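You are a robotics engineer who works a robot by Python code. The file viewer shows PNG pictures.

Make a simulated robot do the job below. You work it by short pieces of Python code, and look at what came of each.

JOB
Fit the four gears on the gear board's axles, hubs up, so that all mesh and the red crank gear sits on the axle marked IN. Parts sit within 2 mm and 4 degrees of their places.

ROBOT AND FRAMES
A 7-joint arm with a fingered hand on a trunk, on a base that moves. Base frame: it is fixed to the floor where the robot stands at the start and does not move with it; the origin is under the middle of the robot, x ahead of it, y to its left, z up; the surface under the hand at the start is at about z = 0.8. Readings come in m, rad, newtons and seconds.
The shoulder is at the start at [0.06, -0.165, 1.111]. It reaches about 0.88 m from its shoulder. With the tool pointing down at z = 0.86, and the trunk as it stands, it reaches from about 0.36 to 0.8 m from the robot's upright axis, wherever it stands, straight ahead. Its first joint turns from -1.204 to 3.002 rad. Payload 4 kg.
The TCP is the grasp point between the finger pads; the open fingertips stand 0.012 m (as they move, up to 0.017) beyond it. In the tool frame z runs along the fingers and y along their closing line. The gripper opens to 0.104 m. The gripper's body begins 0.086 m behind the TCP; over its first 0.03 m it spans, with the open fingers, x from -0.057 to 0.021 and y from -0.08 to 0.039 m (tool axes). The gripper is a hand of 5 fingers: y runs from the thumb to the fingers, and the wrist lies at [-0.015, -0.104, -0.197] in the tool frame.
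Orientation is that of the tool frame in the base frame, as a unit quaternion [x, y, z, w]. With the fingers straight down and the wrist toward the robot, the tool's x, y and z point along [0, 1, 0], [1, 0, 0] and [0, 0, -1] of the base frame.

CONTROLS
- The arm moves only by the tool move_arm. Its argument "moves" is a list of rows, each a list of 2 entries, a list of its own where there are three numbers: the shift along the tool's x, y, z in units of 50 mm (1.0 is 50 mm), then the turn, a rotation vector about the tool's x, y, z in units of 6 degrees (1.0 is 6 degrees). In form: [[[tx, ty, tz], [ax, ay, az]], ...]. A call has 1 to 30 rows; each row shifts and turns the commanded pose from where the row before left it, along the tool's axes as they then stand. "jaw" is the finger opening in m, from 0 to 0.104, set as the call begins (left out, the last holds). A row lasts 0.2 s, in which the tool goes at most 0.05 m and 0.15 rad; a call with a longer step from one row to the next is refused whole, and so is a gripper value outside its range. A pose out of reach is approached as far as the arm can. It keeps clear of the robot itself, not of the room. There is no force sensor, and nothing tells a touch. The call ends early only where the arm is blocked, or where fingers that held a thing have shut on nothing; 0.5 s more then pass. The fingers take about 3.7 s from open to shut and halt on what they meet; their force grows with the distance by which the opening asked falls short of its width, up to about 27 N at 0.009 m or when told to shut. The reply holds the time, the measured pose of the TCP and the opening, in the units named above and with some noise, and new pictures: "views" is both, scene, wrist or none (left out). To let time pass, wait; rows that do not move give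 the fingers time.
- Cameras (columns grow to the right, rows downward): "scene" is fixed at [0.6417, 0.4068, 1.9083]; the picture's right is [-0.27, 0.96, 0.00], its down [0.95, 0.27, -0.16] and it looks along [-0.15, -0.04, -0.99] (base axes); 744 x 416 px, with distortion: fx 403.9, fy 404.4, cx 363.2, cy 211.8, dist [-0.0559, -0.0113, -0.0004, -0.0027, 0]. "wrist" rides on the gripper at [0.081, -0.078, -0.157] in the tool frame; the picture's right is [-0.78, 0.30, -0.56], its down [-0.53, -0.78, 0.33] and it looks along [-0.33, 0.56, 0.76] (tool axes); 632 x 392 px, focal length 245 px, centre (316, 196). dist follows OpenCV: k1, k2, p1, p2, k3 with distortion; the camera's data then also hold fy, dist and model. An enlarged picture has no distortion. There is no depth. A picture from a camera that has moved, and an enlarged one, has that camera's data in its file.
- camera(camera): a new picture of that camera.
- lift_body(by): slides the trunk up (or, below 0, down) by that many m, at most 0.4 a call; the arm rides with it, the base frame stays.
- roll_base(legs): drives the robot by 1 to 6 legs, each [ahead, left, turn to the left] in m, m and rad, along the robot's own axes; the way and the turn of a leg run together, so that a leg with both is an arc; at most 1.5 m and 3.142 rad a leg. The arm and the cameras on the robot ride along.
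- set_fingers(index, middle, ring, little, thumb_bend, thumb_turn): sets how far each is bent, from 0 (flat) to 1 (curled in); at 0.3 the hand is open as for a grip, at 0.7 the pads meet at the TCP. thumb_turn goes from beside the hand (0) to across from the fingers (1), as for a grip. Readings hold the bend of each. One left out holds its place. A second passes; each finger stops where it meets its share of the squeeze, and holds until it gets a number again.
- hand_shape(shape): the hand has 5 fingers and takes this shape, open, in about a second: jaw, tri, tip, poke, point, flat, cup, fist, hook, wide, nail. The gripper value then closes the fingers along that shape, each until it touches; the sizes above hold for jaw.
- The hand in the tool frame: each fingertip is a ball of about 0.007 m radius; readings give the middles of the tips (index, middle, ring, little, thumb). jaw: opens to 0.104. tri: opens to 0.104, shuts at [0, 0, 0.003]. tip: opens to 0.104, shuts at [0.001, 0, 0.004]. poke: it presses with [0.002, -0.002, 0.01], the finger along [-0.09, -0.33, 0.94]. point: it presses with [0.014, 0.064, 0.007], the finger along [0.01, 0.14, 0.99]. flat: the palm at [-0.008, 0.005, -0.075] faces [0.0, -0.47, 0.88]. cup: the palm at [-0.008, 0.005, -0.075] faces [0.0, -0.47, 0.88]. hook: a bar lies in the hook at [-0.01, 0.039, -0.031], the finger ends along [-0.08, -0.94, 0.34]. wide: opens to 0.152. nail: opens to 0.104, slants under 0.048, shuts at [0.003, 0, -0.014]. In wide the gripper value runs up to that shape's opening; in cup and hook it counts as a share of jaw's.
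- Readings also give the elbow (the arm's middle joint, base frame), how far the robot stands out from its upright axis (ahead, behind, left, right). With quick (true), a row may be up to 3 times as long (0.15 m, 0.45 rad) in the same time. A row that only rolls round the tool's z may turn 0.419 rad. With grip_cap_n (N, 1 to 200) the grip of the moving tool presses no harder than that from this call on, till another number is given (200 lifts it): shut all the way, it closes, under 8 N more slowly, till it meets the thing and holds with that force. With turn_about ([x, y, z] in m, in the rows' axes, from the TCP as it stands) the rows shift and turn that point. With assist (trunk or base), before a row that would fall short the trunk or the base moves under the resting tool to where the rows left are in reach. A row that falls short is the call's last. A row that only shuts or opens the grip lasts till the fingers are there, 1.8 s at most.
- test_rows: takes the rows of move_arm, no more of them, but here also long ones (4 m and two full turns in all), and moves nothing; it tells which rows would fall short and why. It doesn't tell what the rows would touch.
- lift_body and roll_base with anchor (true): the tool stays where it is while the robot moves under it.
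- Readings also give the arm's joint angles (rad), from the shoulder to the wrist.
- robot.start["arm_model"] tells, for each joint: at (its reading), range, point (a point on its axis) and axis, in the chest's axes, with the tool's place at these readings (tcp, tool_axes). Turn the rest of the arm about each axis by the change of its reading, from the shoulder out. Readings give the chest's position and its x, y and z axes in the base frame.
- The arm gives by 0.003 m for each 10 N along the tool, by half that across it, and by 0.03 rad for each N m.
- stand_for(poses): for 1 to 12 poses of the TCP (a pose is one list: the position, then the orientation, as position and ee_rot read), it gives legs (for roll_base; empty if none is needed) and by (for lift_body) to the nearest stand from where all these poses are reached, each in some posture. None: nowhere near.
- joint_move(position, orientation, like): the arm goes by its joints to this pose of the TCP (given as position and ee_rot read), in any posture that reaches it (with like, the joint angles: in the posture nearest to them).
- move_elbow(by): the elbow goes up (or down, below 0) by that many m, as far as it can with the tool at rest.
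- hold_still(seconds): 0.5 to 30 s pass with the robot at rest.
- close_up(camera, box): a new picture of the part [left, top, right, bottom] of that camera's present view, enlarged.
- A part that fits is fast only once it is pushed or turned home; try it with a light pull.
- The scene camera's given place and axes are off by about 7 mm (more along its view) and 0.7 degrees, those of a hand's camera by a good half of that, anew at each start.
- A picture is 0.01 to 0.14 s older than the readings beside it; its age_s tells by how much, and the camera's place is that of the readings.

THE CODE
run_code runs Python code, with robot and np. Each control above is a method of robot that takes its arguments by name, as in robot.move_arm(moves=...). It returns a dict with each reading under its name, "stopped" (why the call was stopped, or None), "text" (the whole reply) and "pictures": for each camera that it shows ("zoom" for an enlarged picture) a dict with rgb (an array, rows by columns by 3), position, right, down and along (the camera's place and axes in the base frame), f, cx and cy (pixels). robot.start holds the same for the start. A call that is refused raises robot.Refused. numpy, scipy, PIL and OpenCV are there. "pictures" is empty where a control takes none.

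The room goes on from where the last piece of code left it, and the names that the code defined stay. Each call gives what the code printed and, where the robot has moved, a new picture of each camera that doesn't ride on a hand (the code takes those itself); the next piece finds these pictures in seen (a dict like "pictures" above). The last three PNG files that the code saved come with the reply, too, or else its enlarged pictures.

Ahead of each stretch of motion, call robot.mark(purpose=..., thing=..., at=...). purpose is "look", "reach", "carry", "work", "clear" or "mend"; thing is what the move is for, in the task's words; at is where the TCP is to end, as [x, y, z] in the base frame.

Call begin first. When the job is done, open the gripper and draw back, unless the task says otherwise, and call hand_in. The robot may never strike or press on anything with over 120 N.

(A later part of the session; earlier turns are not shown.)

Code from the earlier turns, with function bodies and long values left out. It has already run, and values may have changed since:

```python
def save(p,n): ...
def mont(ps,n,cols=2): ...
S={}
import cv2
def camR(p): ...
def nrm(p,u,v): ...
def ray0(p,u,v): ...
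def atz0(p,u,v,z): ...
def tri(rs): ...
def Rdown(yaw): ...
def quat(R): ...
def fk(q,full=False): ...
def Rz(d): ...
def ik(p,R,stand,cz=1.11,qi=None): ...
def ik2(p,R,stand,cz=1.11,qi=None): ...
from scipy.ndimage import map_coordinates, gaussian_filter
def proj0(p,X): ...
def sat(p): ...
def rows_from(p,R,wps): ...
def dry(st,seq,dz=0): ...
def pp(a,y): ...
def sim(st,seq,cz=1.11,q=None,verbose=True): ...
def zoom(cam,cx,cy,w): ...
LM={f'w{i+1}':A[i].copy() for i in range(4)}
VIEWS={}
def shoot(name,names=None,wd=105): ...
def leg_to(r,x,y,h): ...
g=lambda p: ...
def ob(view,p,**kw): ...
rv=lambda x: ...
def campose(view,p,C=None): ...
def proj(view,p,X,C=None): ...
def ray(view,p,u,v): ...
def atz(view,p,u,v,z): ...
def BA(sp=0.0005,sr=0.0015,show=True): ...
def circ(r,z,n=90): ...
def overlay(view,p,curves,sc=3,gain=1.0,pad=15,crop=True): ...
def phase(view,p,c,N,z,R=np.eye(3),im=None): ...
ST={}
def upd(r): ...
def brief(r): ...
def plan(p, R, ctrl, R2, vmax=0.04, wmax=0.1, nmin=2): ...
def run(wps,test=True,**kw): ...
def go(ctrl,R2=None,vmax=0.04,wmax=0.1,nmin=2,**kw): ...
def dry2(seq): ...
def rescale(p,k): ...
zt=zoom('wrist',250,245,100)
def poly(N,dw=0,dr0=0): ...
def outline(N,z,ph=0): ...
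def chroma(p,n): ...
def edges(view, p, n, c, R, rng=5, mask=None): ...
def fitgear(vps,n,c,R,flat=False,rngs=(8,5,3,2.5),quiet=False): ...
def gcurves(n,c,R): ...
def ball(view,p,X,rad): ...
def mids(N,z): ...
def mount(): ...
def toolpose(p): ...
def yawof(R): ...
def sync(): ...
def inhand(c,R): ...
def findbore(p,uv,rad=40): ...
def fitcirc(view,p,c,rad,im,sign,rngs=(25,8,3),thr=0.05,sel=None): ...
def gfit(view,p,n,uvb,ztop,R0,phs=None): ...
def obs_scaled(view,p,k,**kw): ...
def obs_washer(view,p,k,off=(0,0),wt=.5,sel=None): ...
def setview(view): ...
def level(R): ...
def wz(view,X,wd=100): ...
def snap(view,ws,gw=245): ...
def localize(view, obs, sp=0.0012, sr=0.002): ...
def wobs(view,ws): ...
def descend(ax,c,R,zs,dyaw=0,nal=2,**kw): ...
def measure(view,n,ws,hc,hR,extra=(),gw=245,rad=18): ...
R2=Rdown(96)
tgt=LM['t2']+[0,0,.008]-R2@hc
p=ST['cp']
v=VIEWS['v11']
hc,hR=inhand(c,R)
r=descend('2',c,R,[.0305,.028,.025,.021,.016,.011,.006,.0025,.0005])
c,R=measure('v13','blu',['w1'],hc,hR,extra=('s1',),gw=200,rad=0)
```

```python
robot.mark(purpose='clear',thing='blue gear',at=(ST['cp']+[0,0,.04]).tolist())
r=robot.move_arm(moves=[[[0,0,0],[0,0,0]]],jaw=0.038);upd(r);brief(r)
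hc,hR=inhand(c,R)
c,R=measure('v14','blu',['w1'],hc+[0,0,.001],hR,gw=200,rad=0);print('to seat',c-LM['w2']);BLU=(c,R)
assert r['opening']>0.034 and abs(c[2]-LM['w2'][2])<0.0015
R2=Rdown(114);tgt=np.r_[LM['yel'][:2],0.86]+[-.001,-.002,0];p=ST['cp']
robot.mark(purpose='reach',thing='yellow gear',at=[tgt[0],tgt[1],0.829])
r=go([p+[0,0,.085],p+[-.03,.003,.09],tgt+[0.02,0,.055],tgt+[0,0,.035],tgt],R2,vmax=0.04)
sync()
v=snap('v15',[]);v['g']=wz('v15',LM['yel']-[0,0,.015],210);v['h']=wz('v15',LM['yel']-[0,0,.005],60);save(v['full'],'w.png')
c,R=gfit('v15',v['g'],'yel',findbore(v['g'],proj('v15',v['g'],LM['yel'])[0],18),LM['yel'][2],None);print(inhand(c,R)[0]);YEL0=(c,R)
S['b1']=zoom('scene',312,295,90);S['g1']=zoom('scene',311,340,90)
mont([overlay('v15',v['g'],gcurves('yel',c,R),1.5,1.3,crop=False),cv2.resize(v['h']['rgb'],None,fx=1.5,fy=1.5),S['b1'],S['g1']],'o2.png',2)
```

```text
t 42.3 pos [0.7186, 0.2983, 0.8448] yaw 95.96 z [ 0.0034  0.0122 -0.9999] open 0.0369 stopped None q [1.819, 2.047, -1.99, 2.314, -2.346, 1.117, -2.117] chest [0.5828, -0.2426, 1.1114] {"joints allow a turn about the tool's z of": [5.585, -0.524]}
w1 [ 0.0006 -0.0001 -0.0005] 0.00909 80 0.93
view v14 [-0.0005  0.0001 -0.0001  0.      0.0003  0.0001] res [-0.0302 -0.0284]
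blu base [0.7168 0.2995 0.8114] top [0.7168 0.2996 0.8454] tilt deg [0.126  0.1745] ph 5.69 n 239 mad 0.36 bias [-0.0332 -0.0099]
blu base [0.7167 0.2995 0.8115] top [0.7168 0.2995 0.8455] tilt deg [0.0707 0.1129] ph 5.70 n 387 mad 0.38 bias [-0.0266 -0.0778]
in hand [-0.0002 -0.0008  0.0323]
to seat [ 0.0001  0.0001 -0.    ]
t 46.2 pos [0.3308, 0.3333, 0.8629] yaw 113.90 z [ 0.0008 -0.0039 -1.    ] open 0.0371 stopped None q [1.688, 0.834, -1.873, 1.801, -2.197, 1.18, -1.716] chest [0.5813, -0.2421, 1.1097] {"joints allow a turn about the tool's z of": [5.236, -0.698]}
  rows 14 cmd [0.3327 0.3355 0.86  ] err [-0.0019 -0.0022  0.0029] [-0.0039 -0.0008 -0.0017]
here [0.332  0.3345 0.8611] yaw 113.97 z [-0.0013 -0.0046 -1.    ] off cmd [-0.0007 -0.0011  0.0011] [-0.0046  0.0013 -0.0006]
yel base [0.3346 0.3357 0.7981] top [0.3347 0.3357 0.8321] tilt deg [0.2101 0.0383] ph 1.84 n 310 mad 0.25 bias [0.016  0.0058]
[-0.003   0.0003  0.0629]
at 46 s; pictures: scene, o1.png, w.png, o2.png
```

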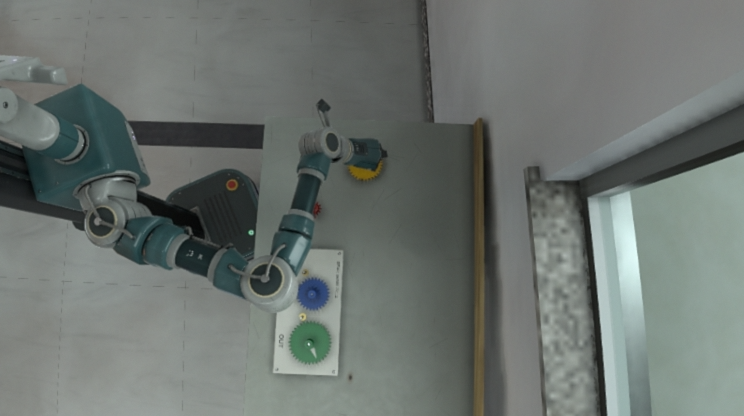

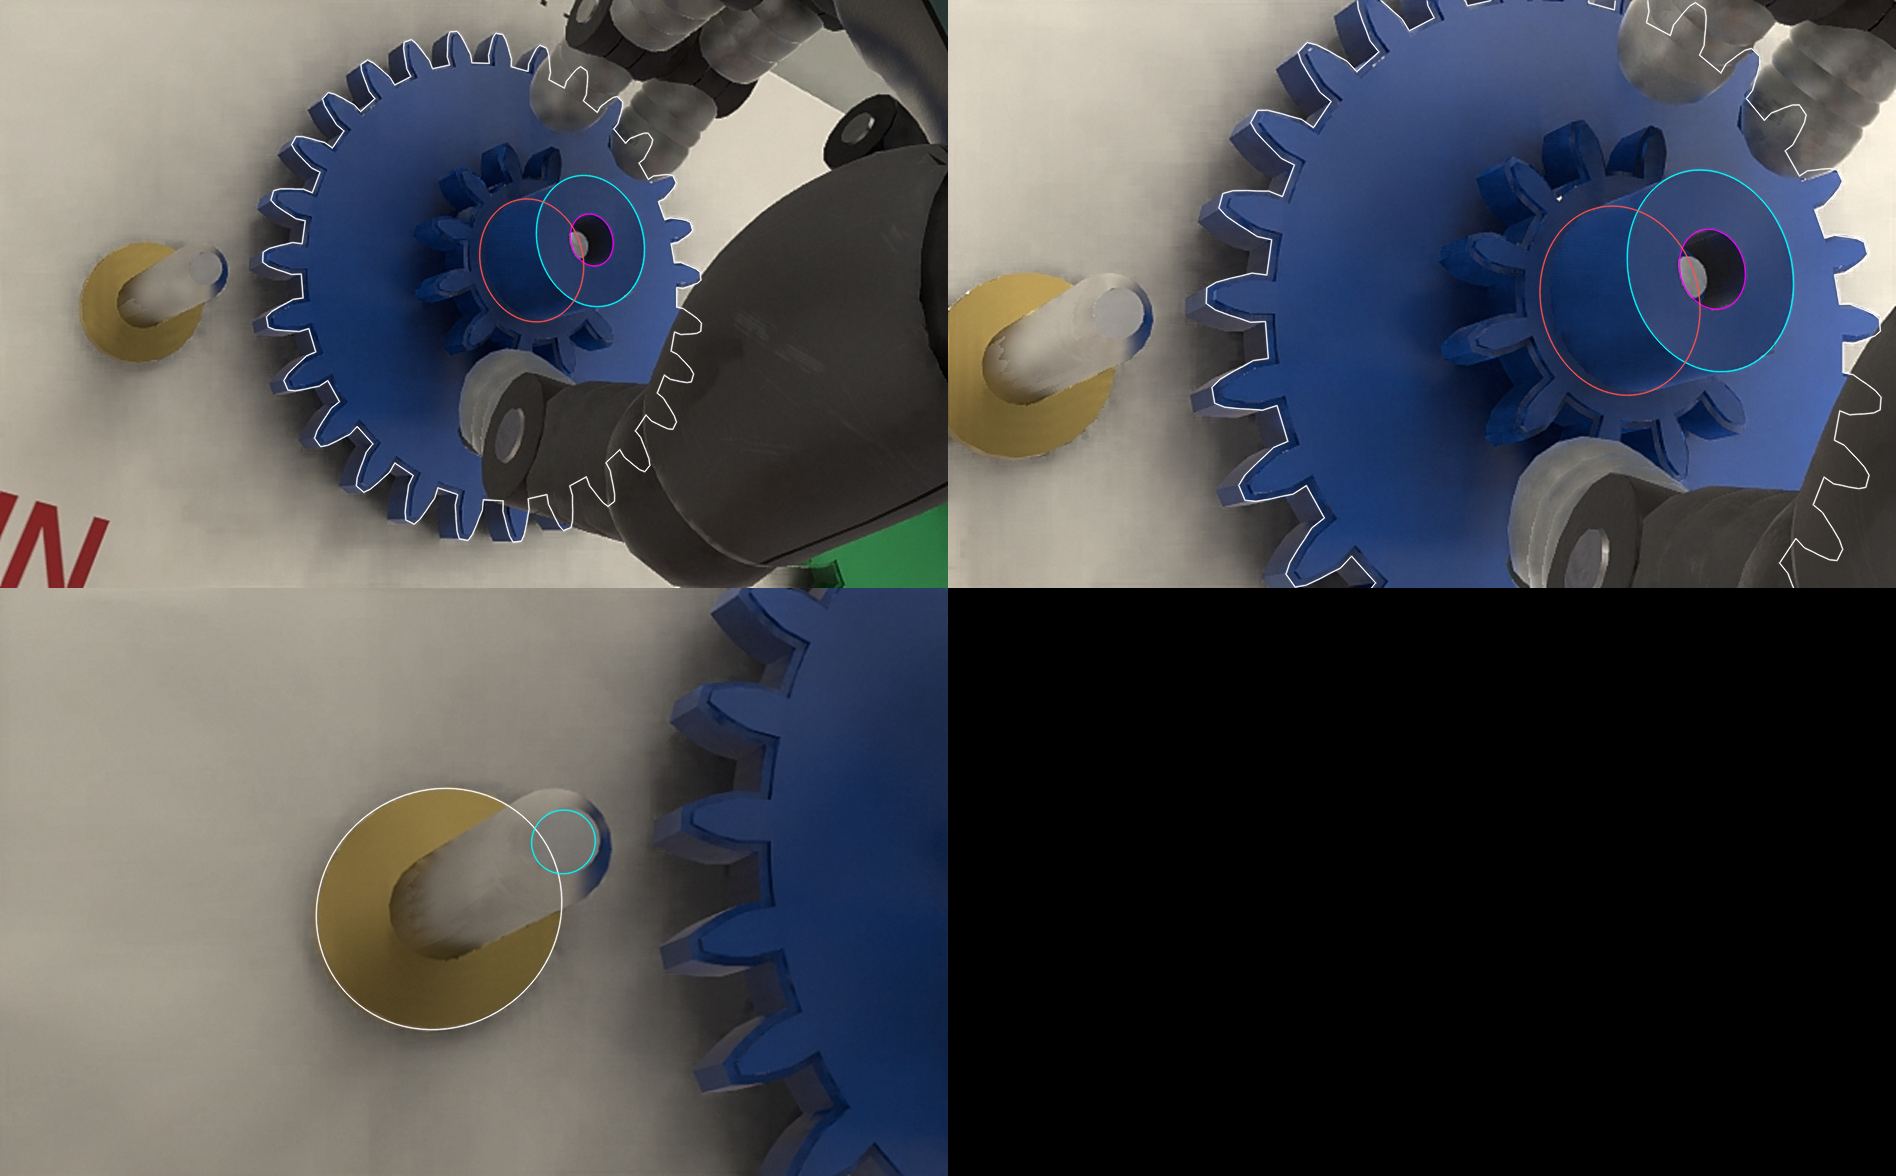

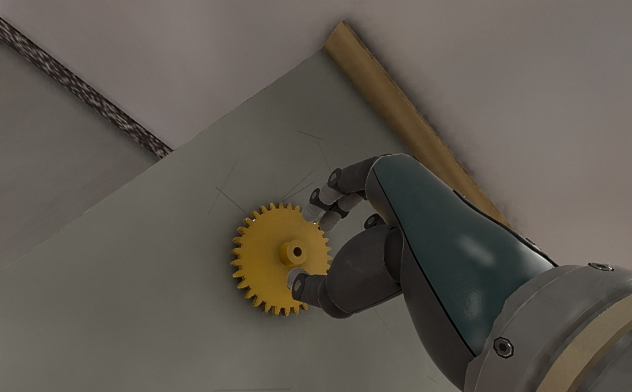

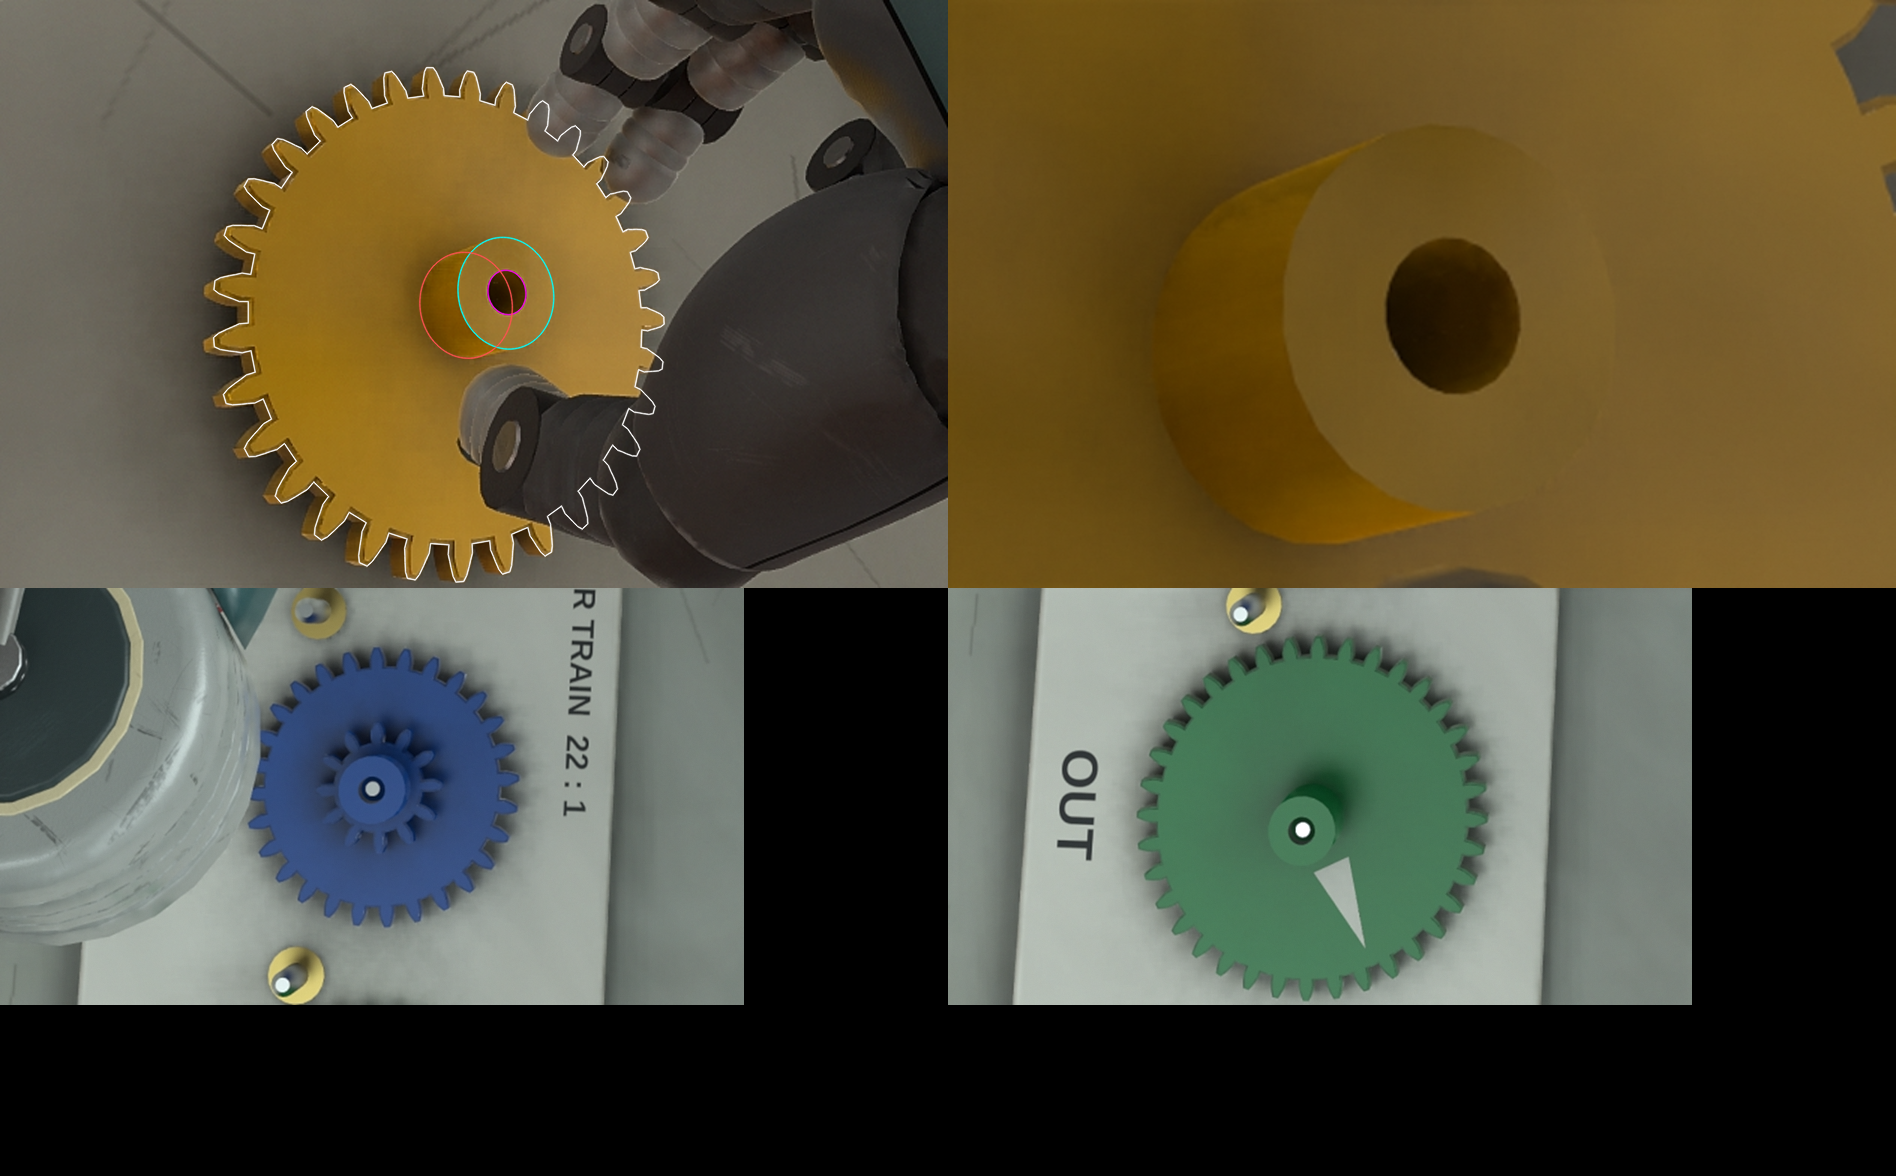

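```python
def edgephase(view,p,c,N,z,R=np.eye(3),step=.25):
    l=gaussian_filter(g(p),.8);P=poly(N);P2=np.roll(P,-1,0)
    M=np.vstack([P*a+P2*(1-a) for a in(.2,.5,.8)]);T=np.vstack([P2-P]*3);nn=np.c_[T[:,1],-T[:,0]];nn/=np.linalg.norm(nn,axis=1)[:,None]
    sc=[];phs=np.arange(0,360/N,step)
    for ph in phs:
        val=[]
        for d in(-.0005,.0005):
            uv=proj(view,p,c+np.c_[M+nn*d,np.full(len(M),z)]@(R@Rz(ph)).T)-.5;val.append(map_coordinates(l,[uv[:,1],uv[:,0]],order=1,mode='nearest'))
        sc.append(np.clip(val[0]-val[1],-15,15).mean())
    return phs[np.argmax(sc)],max(sc)
pbp=edgephase('S',S['b1'],LM['w2'],12,.0175);print('blue pinion',pbp,edgephase('v14',VIEWS['v14']['g2'],BLU[0],12,.0175))
cb,Rb_=fitgear([('S',S['b1'])],'blu',LM['w2'],Rz(5.7),flat=True,rngs=(3,2.5));cg,Rg=fitgear([('S',S['g1'])],'gre',LM['w4'],Rz(4.3),flat=True,rngs=(3,2.5))
ang=lambda a,b:np.degrees(np.arctan2(*(LM[b]-LM[a])[1::-1]))
def mate(a,Na,pha,b,Nb):
    # tooth angle of the gear on b that meshes with a gear of Na teeth on a (a tooth at pha)
    t=ang(a,b);return (t+180-(pha-t)*Na/Nb+180/Nb)%(360/Nb)
print('yellow wheel needs',mate('w2',12,pbp[0],'w3',32),'yellow pinion needs',mate('w4',36,4.33,'w3',10))
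pt=atz('S',S['g1'],1365-948,947-588,LM['w4'][2]+.008)-LM['w4'];print('pointer',np.degrees(np.arctan2(pt[1],pt[0])))
mont([overlay('S',S['b1'],[LM['w2']+outline(12,.0175,np.radians(pbp[0])),LM['w3']+outline(32,.0175,np.radians(mate('w2',12,pbp[0],'w3',32)))],3,1.3),
 overlay('v14',VIEWS['v14']['g2'],[BLU[0]+outline(12,.0172,np.radians(pbp[0]))],3,1.8)],'o1.png')
def facets(view,p,top,rad):
    l=gaussian_filter(np.asarray(p['rgb']).astype(float),(.7,.7,0));th=np.radians(np.arange(0,360,.5));rs=rad+np.arange(-.0006,.00061,.00002)
    X=top+np.stack([np.outer(np.cos(th),rs),np.outer(np.sin(th),rs),np.zeros((720,len(rs)))],-1).reshape(-1,3);uv=proj(view,p,X)-.5
    L=map_coordinates(l@[.3,.59,.11],[uv[:,1],uv[:,0]],order=3,mode='nearest').reshape(720,-1);d=np.diff(L,axis=1)**2
    r=(d**2*rs[1:]).sum(1)/(d**2).sum(1);wt=np.minimum(np.sqrt(d.max(1)),.8)**2
    r=r-gaussian_filter(r*wt,20,mode='wrap')/gaussian_filter(wt,20,mode='wrap');F=np.fft.rfft(np.clip(r,-1e-4,1e-4)*wt)/wt.sum()
    k=np.argsort(-np.abs(F[:70]))[:4];return [(int(i),round(float(np.abs(F[i])*1e6),1),round(float(np.degrees(-np.angle(F[i]))/i),1)) for i in k]
print('gre',facets('v3',zt,LM['gre'],.0105),facets('v3',zt,LM['gre'],.0042))
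top=YEL0[0]+YEL0[1][:,2]*.034;print('yel',facets('v15',v['h'],top,.0105),facets('v15',v['h'],top,.0042))
```

```text
blue pinion (np.float64(17.25), np.float32(9.731736)) (np.float64(17.5), np.float32(2.0803075))
blu base [0.7165 0.3001 0.8173] top [0.7165 0.3001 0.8513] tilt deg [-0.  0.] ph 5.80 n 423 mad 0.44 bias [-0.3041 -0.4369]
gre base [0.8397 0.3272 0.8143] top [0.8397 0.3272 0.8483] tilt deg [-0.  0.] ph 4.42 n 508 mad 0.51 bias [-0.0174 -0.7347]
yellow wheel needs 9.426368154622963 yellow pinion needs 10.72324102947897
pointer 39.744559784916675
gre [(24, 14.1, 4.0), (13, 9.2, -0.8), (11, 8.3, 0.4), (10, 7.6, -11.3)] [(13, 3.8, 0.5), (25, 3.6, 0.7), (17, 3.4, 9.0), (9, 3.3, -16.2)]
yel [(11, 17.1, 15.5), (24, 15.4, -3.6), (13, 12.6, 10.2), (8, 12.5, -3.5)] [(24, 6.9, -4.5), (16, 5.0, -5.4), (17, 3.1, -0.0), (11, 2.6, 14.7)]
at 46 s; pictures: none, as the robot has not moved
```

View /workdir/runs/start0/o1.png

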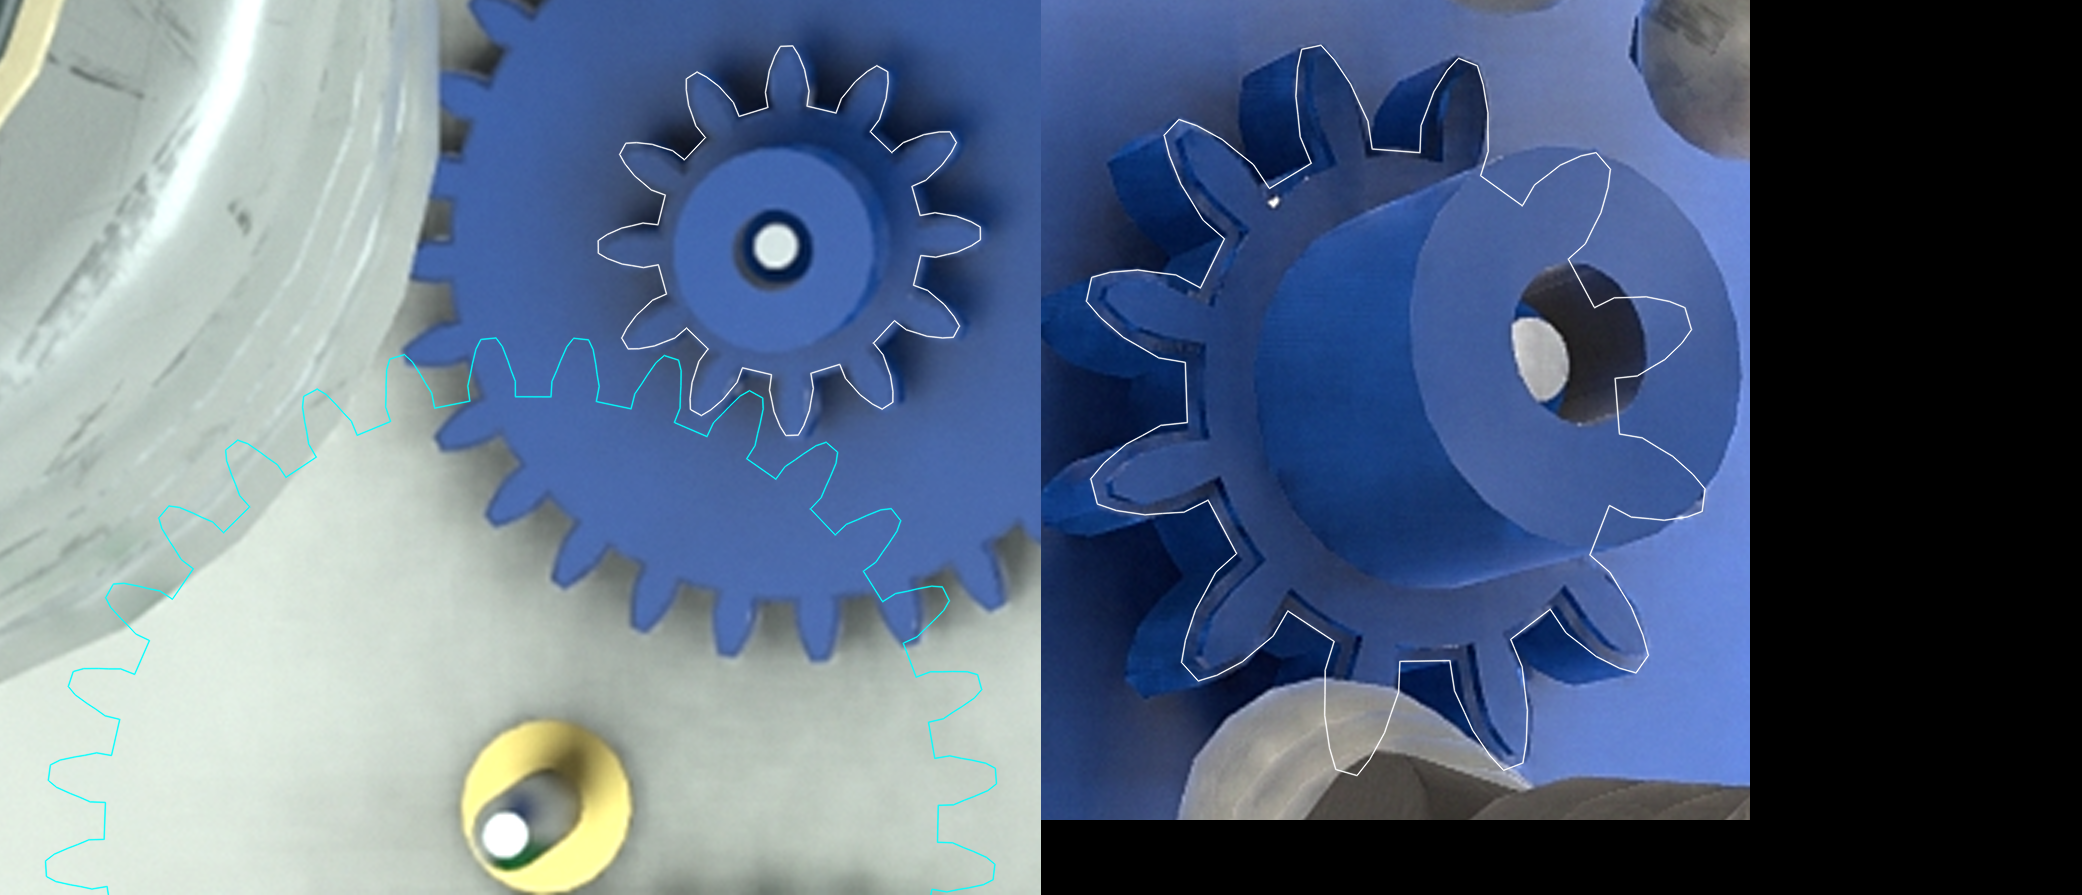

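```python
c,R=YEL0
R2=Rdown(114);tgt=c-R2@np.array([-0.0003,0.0,0.0305])
r=go([np.r_[tgt[:2],0.847],tgt],R2,vmax=0.012)
r=robot.move_arm(moves=[[[0,0,0],[0,0,0]]],jaw=0.0125,grip_cap_n=14);upd(r);brief(r);print(r['fingertips'])
sync()
v=snap('v16',[],230);save(v['full'],'w.png')
c,R=gfit('v16',v['g'],'yel',findbore(v['g'],proj('v16',v['g'],c+[0,0,.034])[0],18),c[2]+.034,None);hc,hR=inhand(c,R);print(hc)
mont([overlay('v16',v['g'],gcurves('yel',c,R),2,1.3,crop=False)],'o2.png',1)
```

```text
t 47.8 pos [0.3366, 0.3343, 0.8298] yaw 114.01 z [-0.0024  0.0015 -1.    ] open 0.0372 stopped None q [1.628, 0.834, -1.892, 1.794, -2.274, 1.141, -1.67] chest [0.5814, -0.2422, 1.1097] {"joints allow a turn about the tool's z of": [5.236, -0.873]}
  rows 6 cmd [0.3343 0.3356 0.8286] err [ 0.0023 -0.0013  0.0012] [0.0015 0.0024 0.0002]
t 48.9 pos [0.3366, 0.3341, 0.8295] yaw 114.01 z [-0.0024  0.0015 -1.    ] open 0.0177 stopped None q [1.627, 0.834, -1.892, 1.794, -2.276, 1.141, -1.67] chest [0.5814, -0.2421, 1.1097] {"joints allow a turn about the tool's z of": [5.236, -0.873]}
[[0.0091, 0.0142, 0.004], [-0.0085, 0.0151, 0.0036], [-0.0251, -0.0064, -0.0597], [-0.0365, -0.0076, -0.0661], [0.0007, -0.0131, 0.0018]]
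here [0.3348 0.3359 0.8297] yaw 114.01 z [-0.002   0.0025 -1.    ] off cmd [0.0005 0.0004 0.0011] [0.0025 0.002  0.0002]
yel base [0.3337 0.3374 0.7986] top [0.3338 0.3374 0.8326] tilt deg [ 0.1405 -0.0412] ph 3.40 n 257 mad 0.25 bias [ 0.0213 -0.0266]
[0.0004 0.0017 0.0311]
at 49 s; pictures: scene, w.png, o2.png
```

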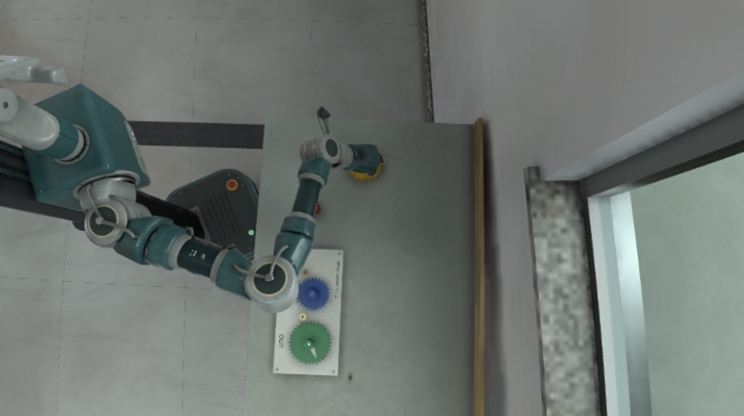

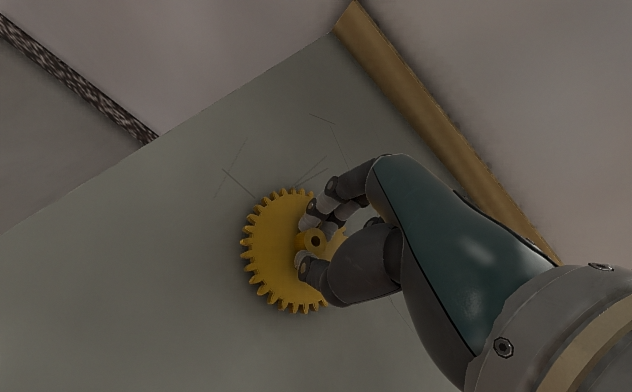

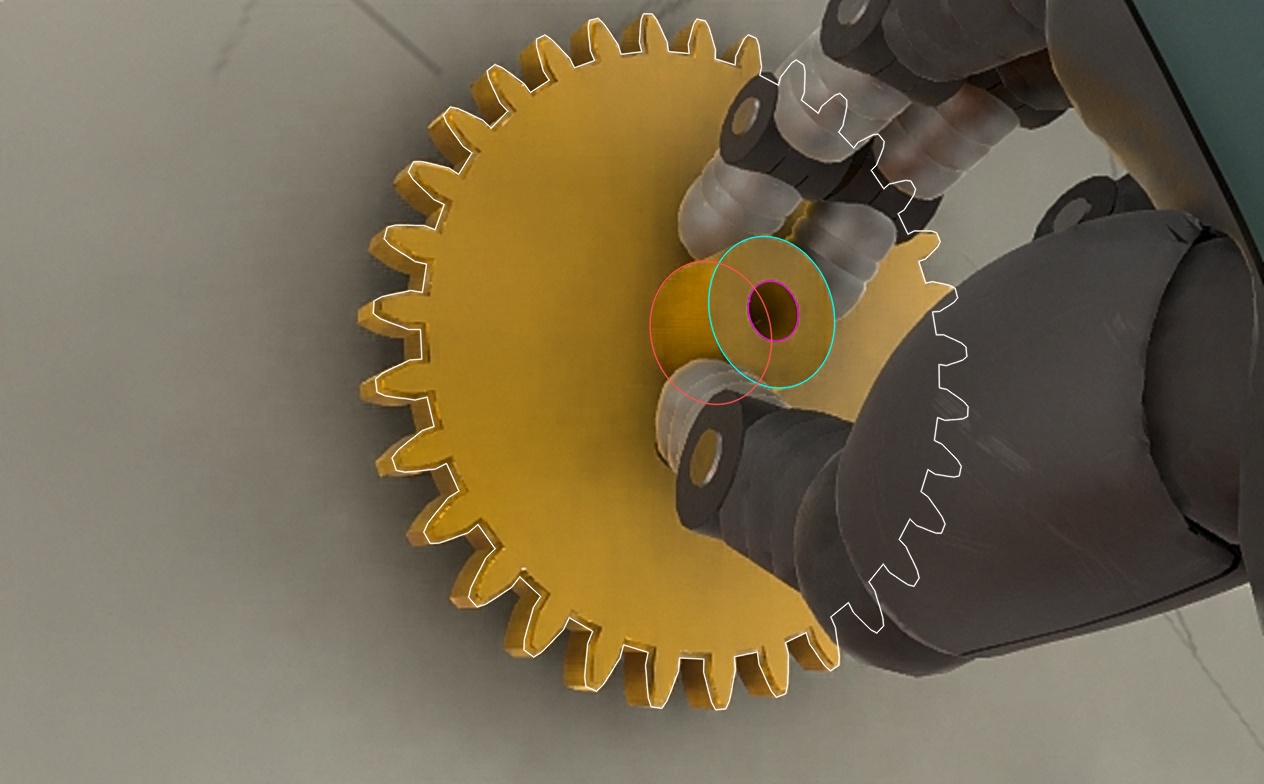

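```python
R2=Rdown(97.5);tgt=LM['t3']+[0,0,.008]-R2@hc;p=ST['cp']
robot.mark(purpose='carry',thing='yellow gear to the third axle',at=(LM['w3']-R2@hc).tolist())
wps=plan(p+[0,0,.001],ST['cR'],[p+[0,0,.08],p+[0.03,0,.085],tgt+[-.015,.003,.04],tgt+[0,0,.03],tgt],R2,0.035)
r=run([(p,ST['cR']),(p+[0,0,.001],ST['cR'])]+wps)
print(r['fingertips'])
c,R=measure('v17','yel',['w1'],hc,hR,extra=('s2','s4'),gw=230);print('to tip',c-LM['t3'])
```

```text
t 54.1 pos [0.7821, 0.2845, 0.8801] yaw 97.57 z [ 0.004   0.0003 -1.    ] open 0.014 stopped None q [1.841, 2.264, -1.808, 2.288, -2.105, 1.136, -2.482] chest [0.5839, -0.2442, 1.1113] {"joints allow a turn about the tool's z of": [6.283, -0.349]}
  rows 19 cmd [0.7828 0.2874 0.8802] err [-0.0007 -0.0029 -0.0001] [ 0.0003 -0.004   0.0012]
[[0.0091, 0.0142, 0.004], [-0.0098, 0.0148, 0.0034], [-0.0246, -0.0035, -0.0659], [-0.037, -0.0051, -0.0701], [0.001, -0.0132, 0.0033]]
w1 [-0.0005 -0.0002 -0.0005] 0.00909 81 0.85
view v17 [ 0.0004  0.0002 -0.      0.0001 -0.0003 -0.0001] res [0.0345 0.0127]
yel base [0.7821 0.2871 0.8465] top [0.7813 0.2872 0.8805] tilt deg [-1.357   0.1944] ph -2.70 n 263 mad 0.25 bias [0.0213 0.0207]
yel base [0.7821 0.2871 0.8465] top [0.7812 0.2872 0.8804] tilt deg [-1.4291  0.1921] ph -2.73 n 388 mad 0.24 bias [0.054 0.027]
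in hand [-0.0001  0.0009  0.0321]
to tip [-0.0001 -0.002   0.0053]
at 54 s; pictures: scene, w.png, o1.png
```

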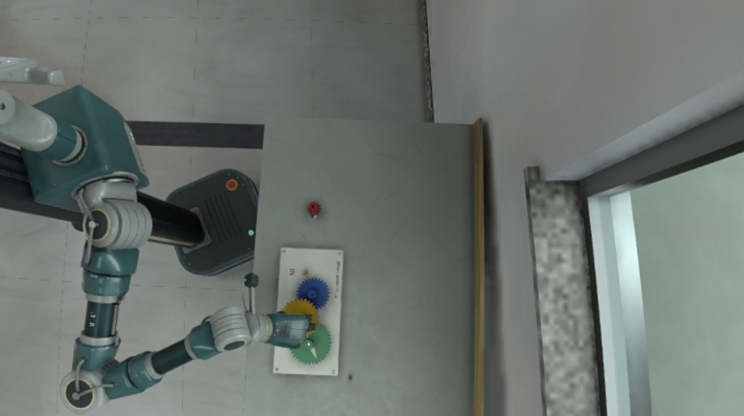

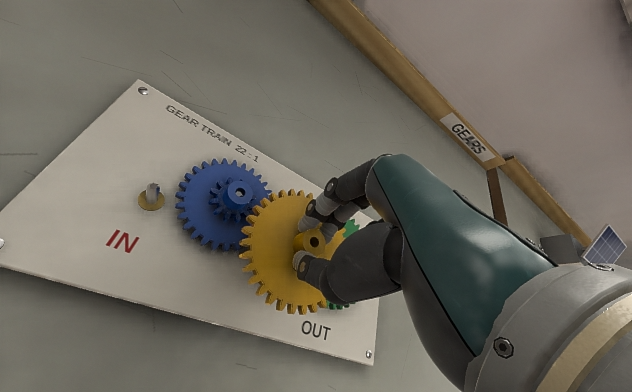

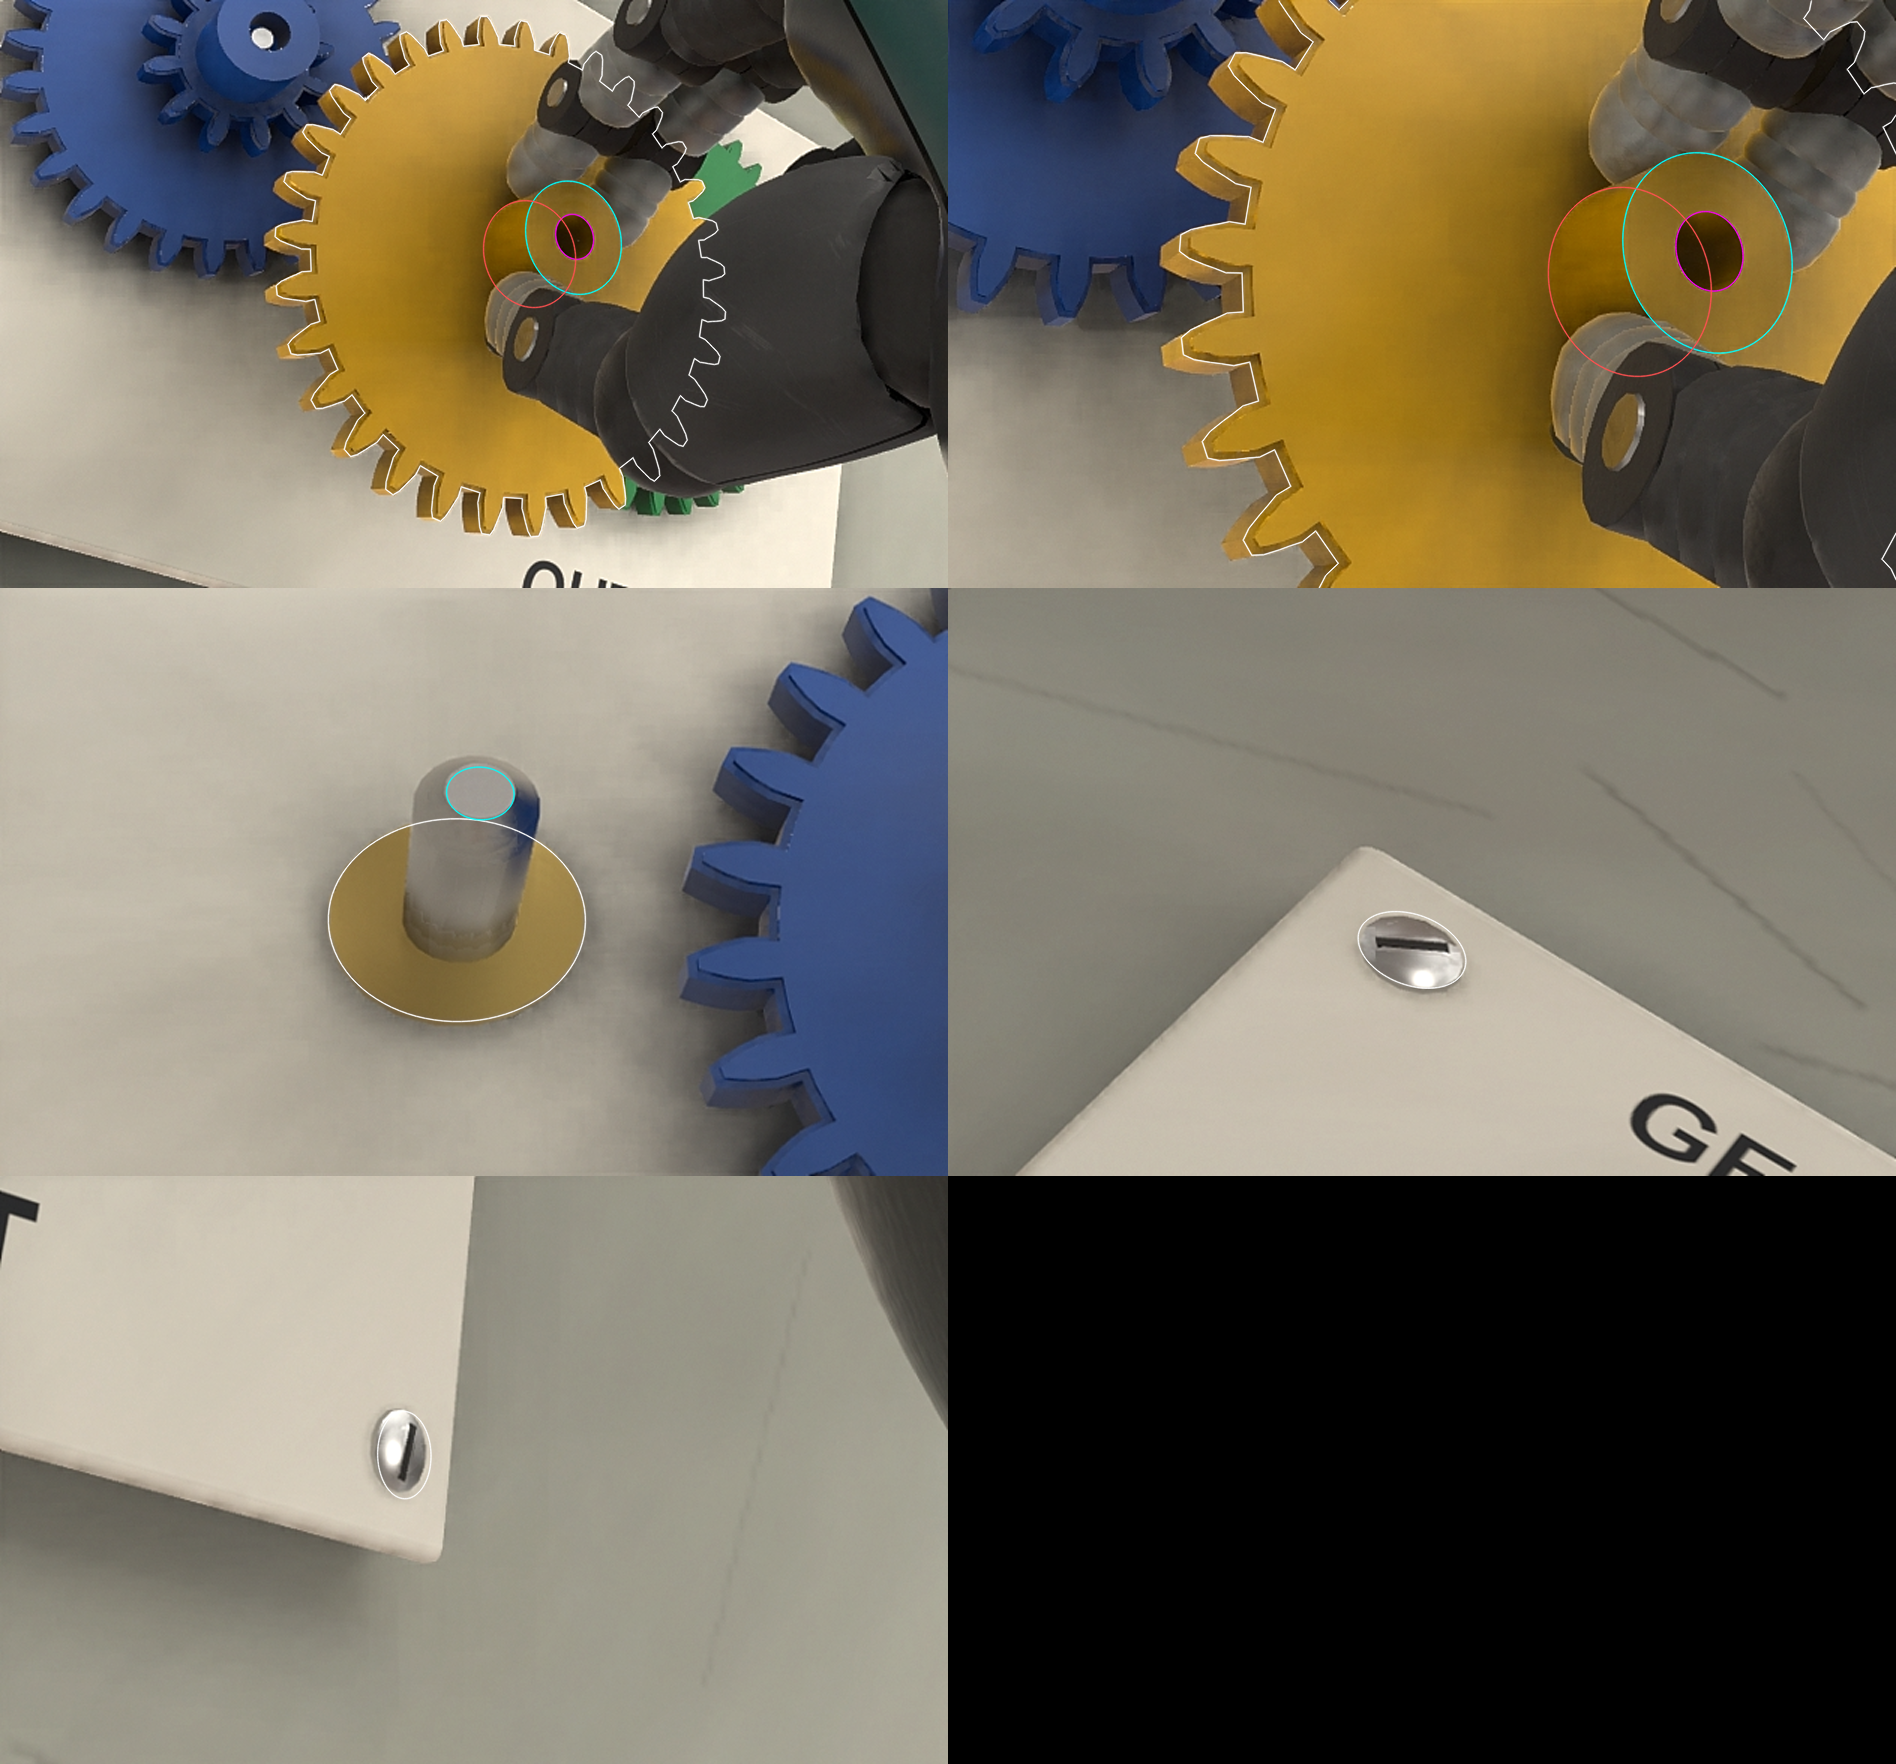

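```python
def wrap(a,per): return (a+per/2)%per-per/2
phof=lambda R:np.degrees(np.arctan2(R[1,0],R[0,0]))
def myel(view,hc,hR,rad=0):
    c,R=measure(view,'yel',['w1'],hc,hR,gw=230,rad=rad);v=VIEWS[view]
    v['b']=wz(view,LM['w2']+[0.008,0,.012],190)
    cb,Rb=gfit(view,v['b'],'blu',proj(view,v['b'],LM['w2']+[0,0,.034])[0],LM['w2'][2]+.034,None)
    pp_=17.35+wrap(phof(Rb)-5.72,360/28);need=mate('w2',12,pp_,'w3',32)
    print('blue off',cb-LM['w2'],'pinion',pp_,'yellow rel',c-LM['w3'],'turn needed',wrap(need-phof(R),11.25))
    mont([overlay(view,v['g'],gcurves('yel',c,R),1.5,1.2,crop=False),overlay(view,v['b'],[cb+outline(12,.0172,np.radians(pp_))],1.5,1.3,crop=False)],'o1.png')
    return c,R,wrap(need-phof(R),11.25)
hc,hR=inhand(c,R)
r=descend('3',c,R,[.0335,.032],dyaw=0.9)
c,R,dy=myel('v18',hc,hR,18)
assert np.linalg.norm((c-LM['t3'])[:2])<0.0013
hc,hR=inhand(c,R)
r=descend('3',c,R,[.0305,.028,.025,.021,.0165,.0125,.0105],dyaw=dy);print(r['fingertips'])
c,R,dy=myel('v19',hc,hR,18)
```

```text
t 55.0 pos [0.7841, 0.2876, 0.8781] yaw 98.49 z [-0.0224  0.0044 -0.9997] open 0.0152 stopped None q [1.845, 2.276, -1.817, 2.269, -2.079, 1.094, -2.519] chest [0.5839, -0.2442, 1.1113] {"joints allow a turn about the tool's z of": [6.283, -0.349]}
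  rows 2 cmd [0.7829 0.288  0.8757] err [ 0.0012 -0.0004  0.0024] [0.0018 0.0011 0.0013]
w1 [ 0.0002 -0.0003 -0.0005] 0.00916 82 0.79
view v18 [-0.0002  0.0002  0.0001  0.0002  0.0001 -0.    ] res [ 0.0032 -0.0273]
yel base [0.7817 0.2896 0.8457] top [0.7818 0.2893 0.8797] tilt deg [ 0.2284 -0.4791] ph -0.65 n 259 mad 0.23 bias [-0.0105 -0.0488]
yel base [0.7817 0.2896 0.8457] top [0.7818 0.2893 0.8797] tilt deg [ 0.1748 -0.4763] ph -0.68 n 383 mad 0.27 bias [ 0.0653 -0.0277]
in hand [-0.      0.0009  0.0318]
blu base [0.7168 0.2992 0.8124] top [0.7168 0.2993 0.8464] tilt deg [0.0364 0.107 ] ph 5.67 n 285 mad 0.16 bias [ 0.0221 -0.1312]
blue off [ 0.0002 -0.0001  0.0009] pinion 17.29640039061873 yellow rel [-0.0005  0.0005  0.0342] turn needed -1.1592664433716244
t 57.0 pos [0.7838, 0.2888, 0.8548] yaw 97.68 z [-0.0199 -0.0013 -0.9998] open 0.0152 stopped None q [1.845, 2.274, -1.892, 2.251, -2.138, 1.051, -2.485] chest [0.5823, -0.2441, 1.1097] {"joints allow a turn about the tool's z of": [6.283, -0.349]}
  rows 7 cmd [0.7828 0.2883 0.8539] err [0.001  0.0005 0.0009] [0.004  0.0018 0.0062]
[[0.0087, 0.0129, 0.0035], [-0.0091, 0.0133, 0.0043], [-0.0246, -0.0035, -0.0659], [-0.0369, -0.0057, -0.0712], [0.0008, -0.0139, 0.0022]]
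w1 [ 0.0001 -0.0007 -0.0005] 0.00918 80 0.85
view v19 [-0.0001  0.0006  0.0002  0.0003  0.0001 -0.0001] res [ 0.0222 -0.0381]
yel base [0.7816 0.2886 0.8225] top [0.7832 0.2895 0.8564] tilt deg [2.8109 1.4045] ph -1.90 n 257 mad 0.18 bias [0.0143 0.0766]
yel base [0.7815 0.2886 0.8226] top [0.7832 0.2894 0.8565] tilt deg [2.828  1.4304] ph -1.91 n 379 mad 0.22 bias [0.0678 0.0434]
in hand [0.0016 0.0001 0.0319]
blu base [0.7168 0.2992 0.8125] top [0.7169 0.2992 0.8465] tilt deg [0.0747 0.0663] ph 5.78 n 266 mad 0.33 bias [-0.     -0.1575]
blue off [ 0.0002 -0.0001  0.001 ] pinion 17.413174772796694 yellow rel [-0.0007 -0.0005  0.011 ] turn needed 0.02922707600987806
at 57 s; pictures: scene, w.png, o1.png
```

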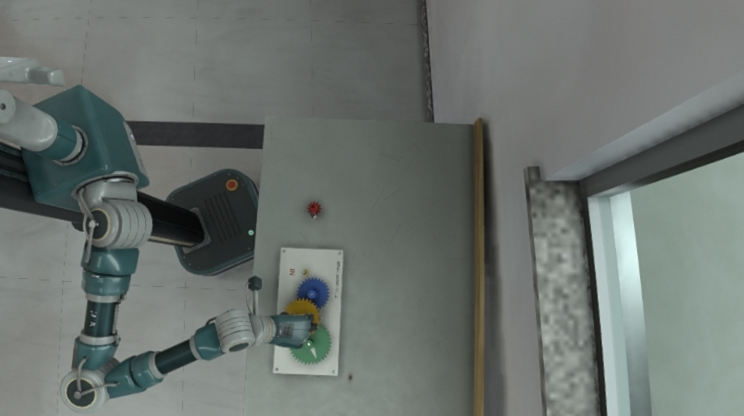

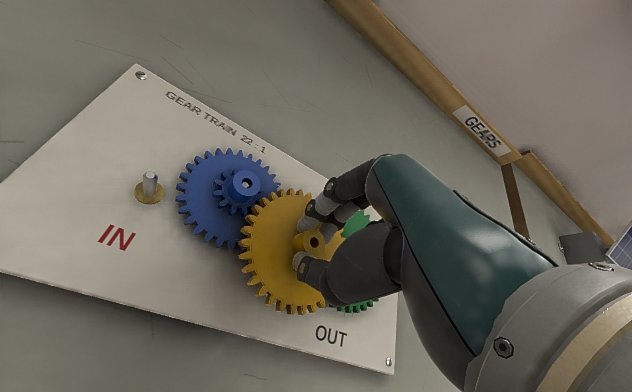

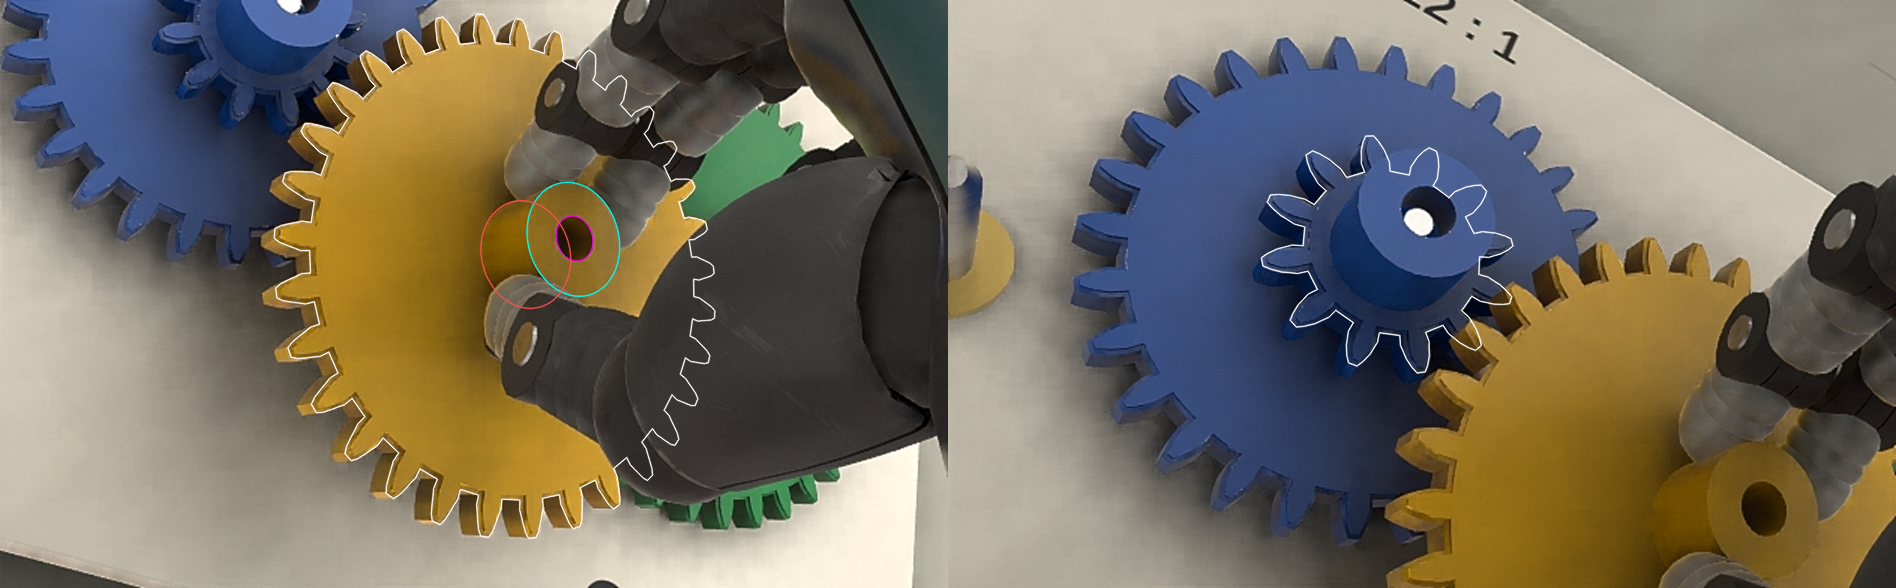

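```python
robot.mark(purpose='work',thing='yellow gear into mesh',at=(ST['cp']+[-.0016,-.0007,-.01]).tolist())
hc,hR=inhand(c,R);p=ST['cp'];Rc=ST['cR']
r=run([(p+d,Rc) for d in np.array([[-.001,-.0004,-.0006],[-.0016,-.0007,-.0016],[-.0016,-.0007,-.003],[-.0016,-.0007,-.0042]])]);print(r['fingertips'])
c,R,dy=myel('v20',hc,hR,18)
S['g2']=zoom('scene',311,340,90);cg,Rg=fitgear([('S',S['g2'])],'gre',LM['w4'],Rz(4.3),flat=True,rngs=(3,2.5))
```

```text
t 58.3 pos [0.7838, 0.2875, 0.8495] yaw 97.57 z [-0.02   -0.0013 -0.9998] open 0.0145 stopped None q [1.843, 2.274, -1.909, 2.258, -2.159, 1.042, -2.466] chest [0.5837, -0.2441, 1.1093] {"joints allow a turn about the tool's z of": [6.283, -0.349]}
  rows 4 cmd [0.7823 0.2881 0.8502] err [ 0.0015 -0.0006 -0.0007] [ 0.0027 -0.0022 -0.0007]
[[0.0085, 0.0138, 0.004], [-0.0097, 0.0145, 0.0044], [-0.0244, -0.005, -0.065], [-0.0373, -0.0049, -0.0697], [-0.0003, -0.0141, 0.0028]]
w1 [ 0.     -0.0006 -0.0005] 0.00916 81 0.91
view v20 [ 0.      0.0005  0.0001  0.0003  0.     -0.0001] res [ 0.0229 -0.0301]
yel base [0.7814 0.2889 0.8169] top [0.7818 0.2886 0.8509] tilt deg [ 0.7608 -0.4907] ph -0.50 n 262 mad 0.25 bias [-0.0477 -0.0008]
yel base [0.7814 0.2889 0.8168] top [0.7818 0.2886 0.8508] tilt deg [ 0.7138 -0.4671] ph -0.54 n 382 mad 0.24 bias [0.0112 0.0562]
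in hand [-0.      0.0012  0.0322]
blu base [0.7166 0.2992 0.8119] top [0.7166 0.2993 0.8459] tilt deg [0.0344 0.0459] ph 4.96 n 267 mad 0.16 bias [-0.0228 -0.089 ]
blue off [-0.0001 -0.0001  0.0004] pinion 16.591414543165712 yellow rel [-0.0008 -0.0002  0.0052] turn needed -1.0401812174660048
gre base [0.8402 0.327  0.8112] top [0.8402 0.327  0.8452] tilt deg [-0.  0.] ph 2.66 n 346 mad 0.42 bias [ 0.0209 -0.3224]
at 58 s; pictures: scene, w.png, o1.png
```

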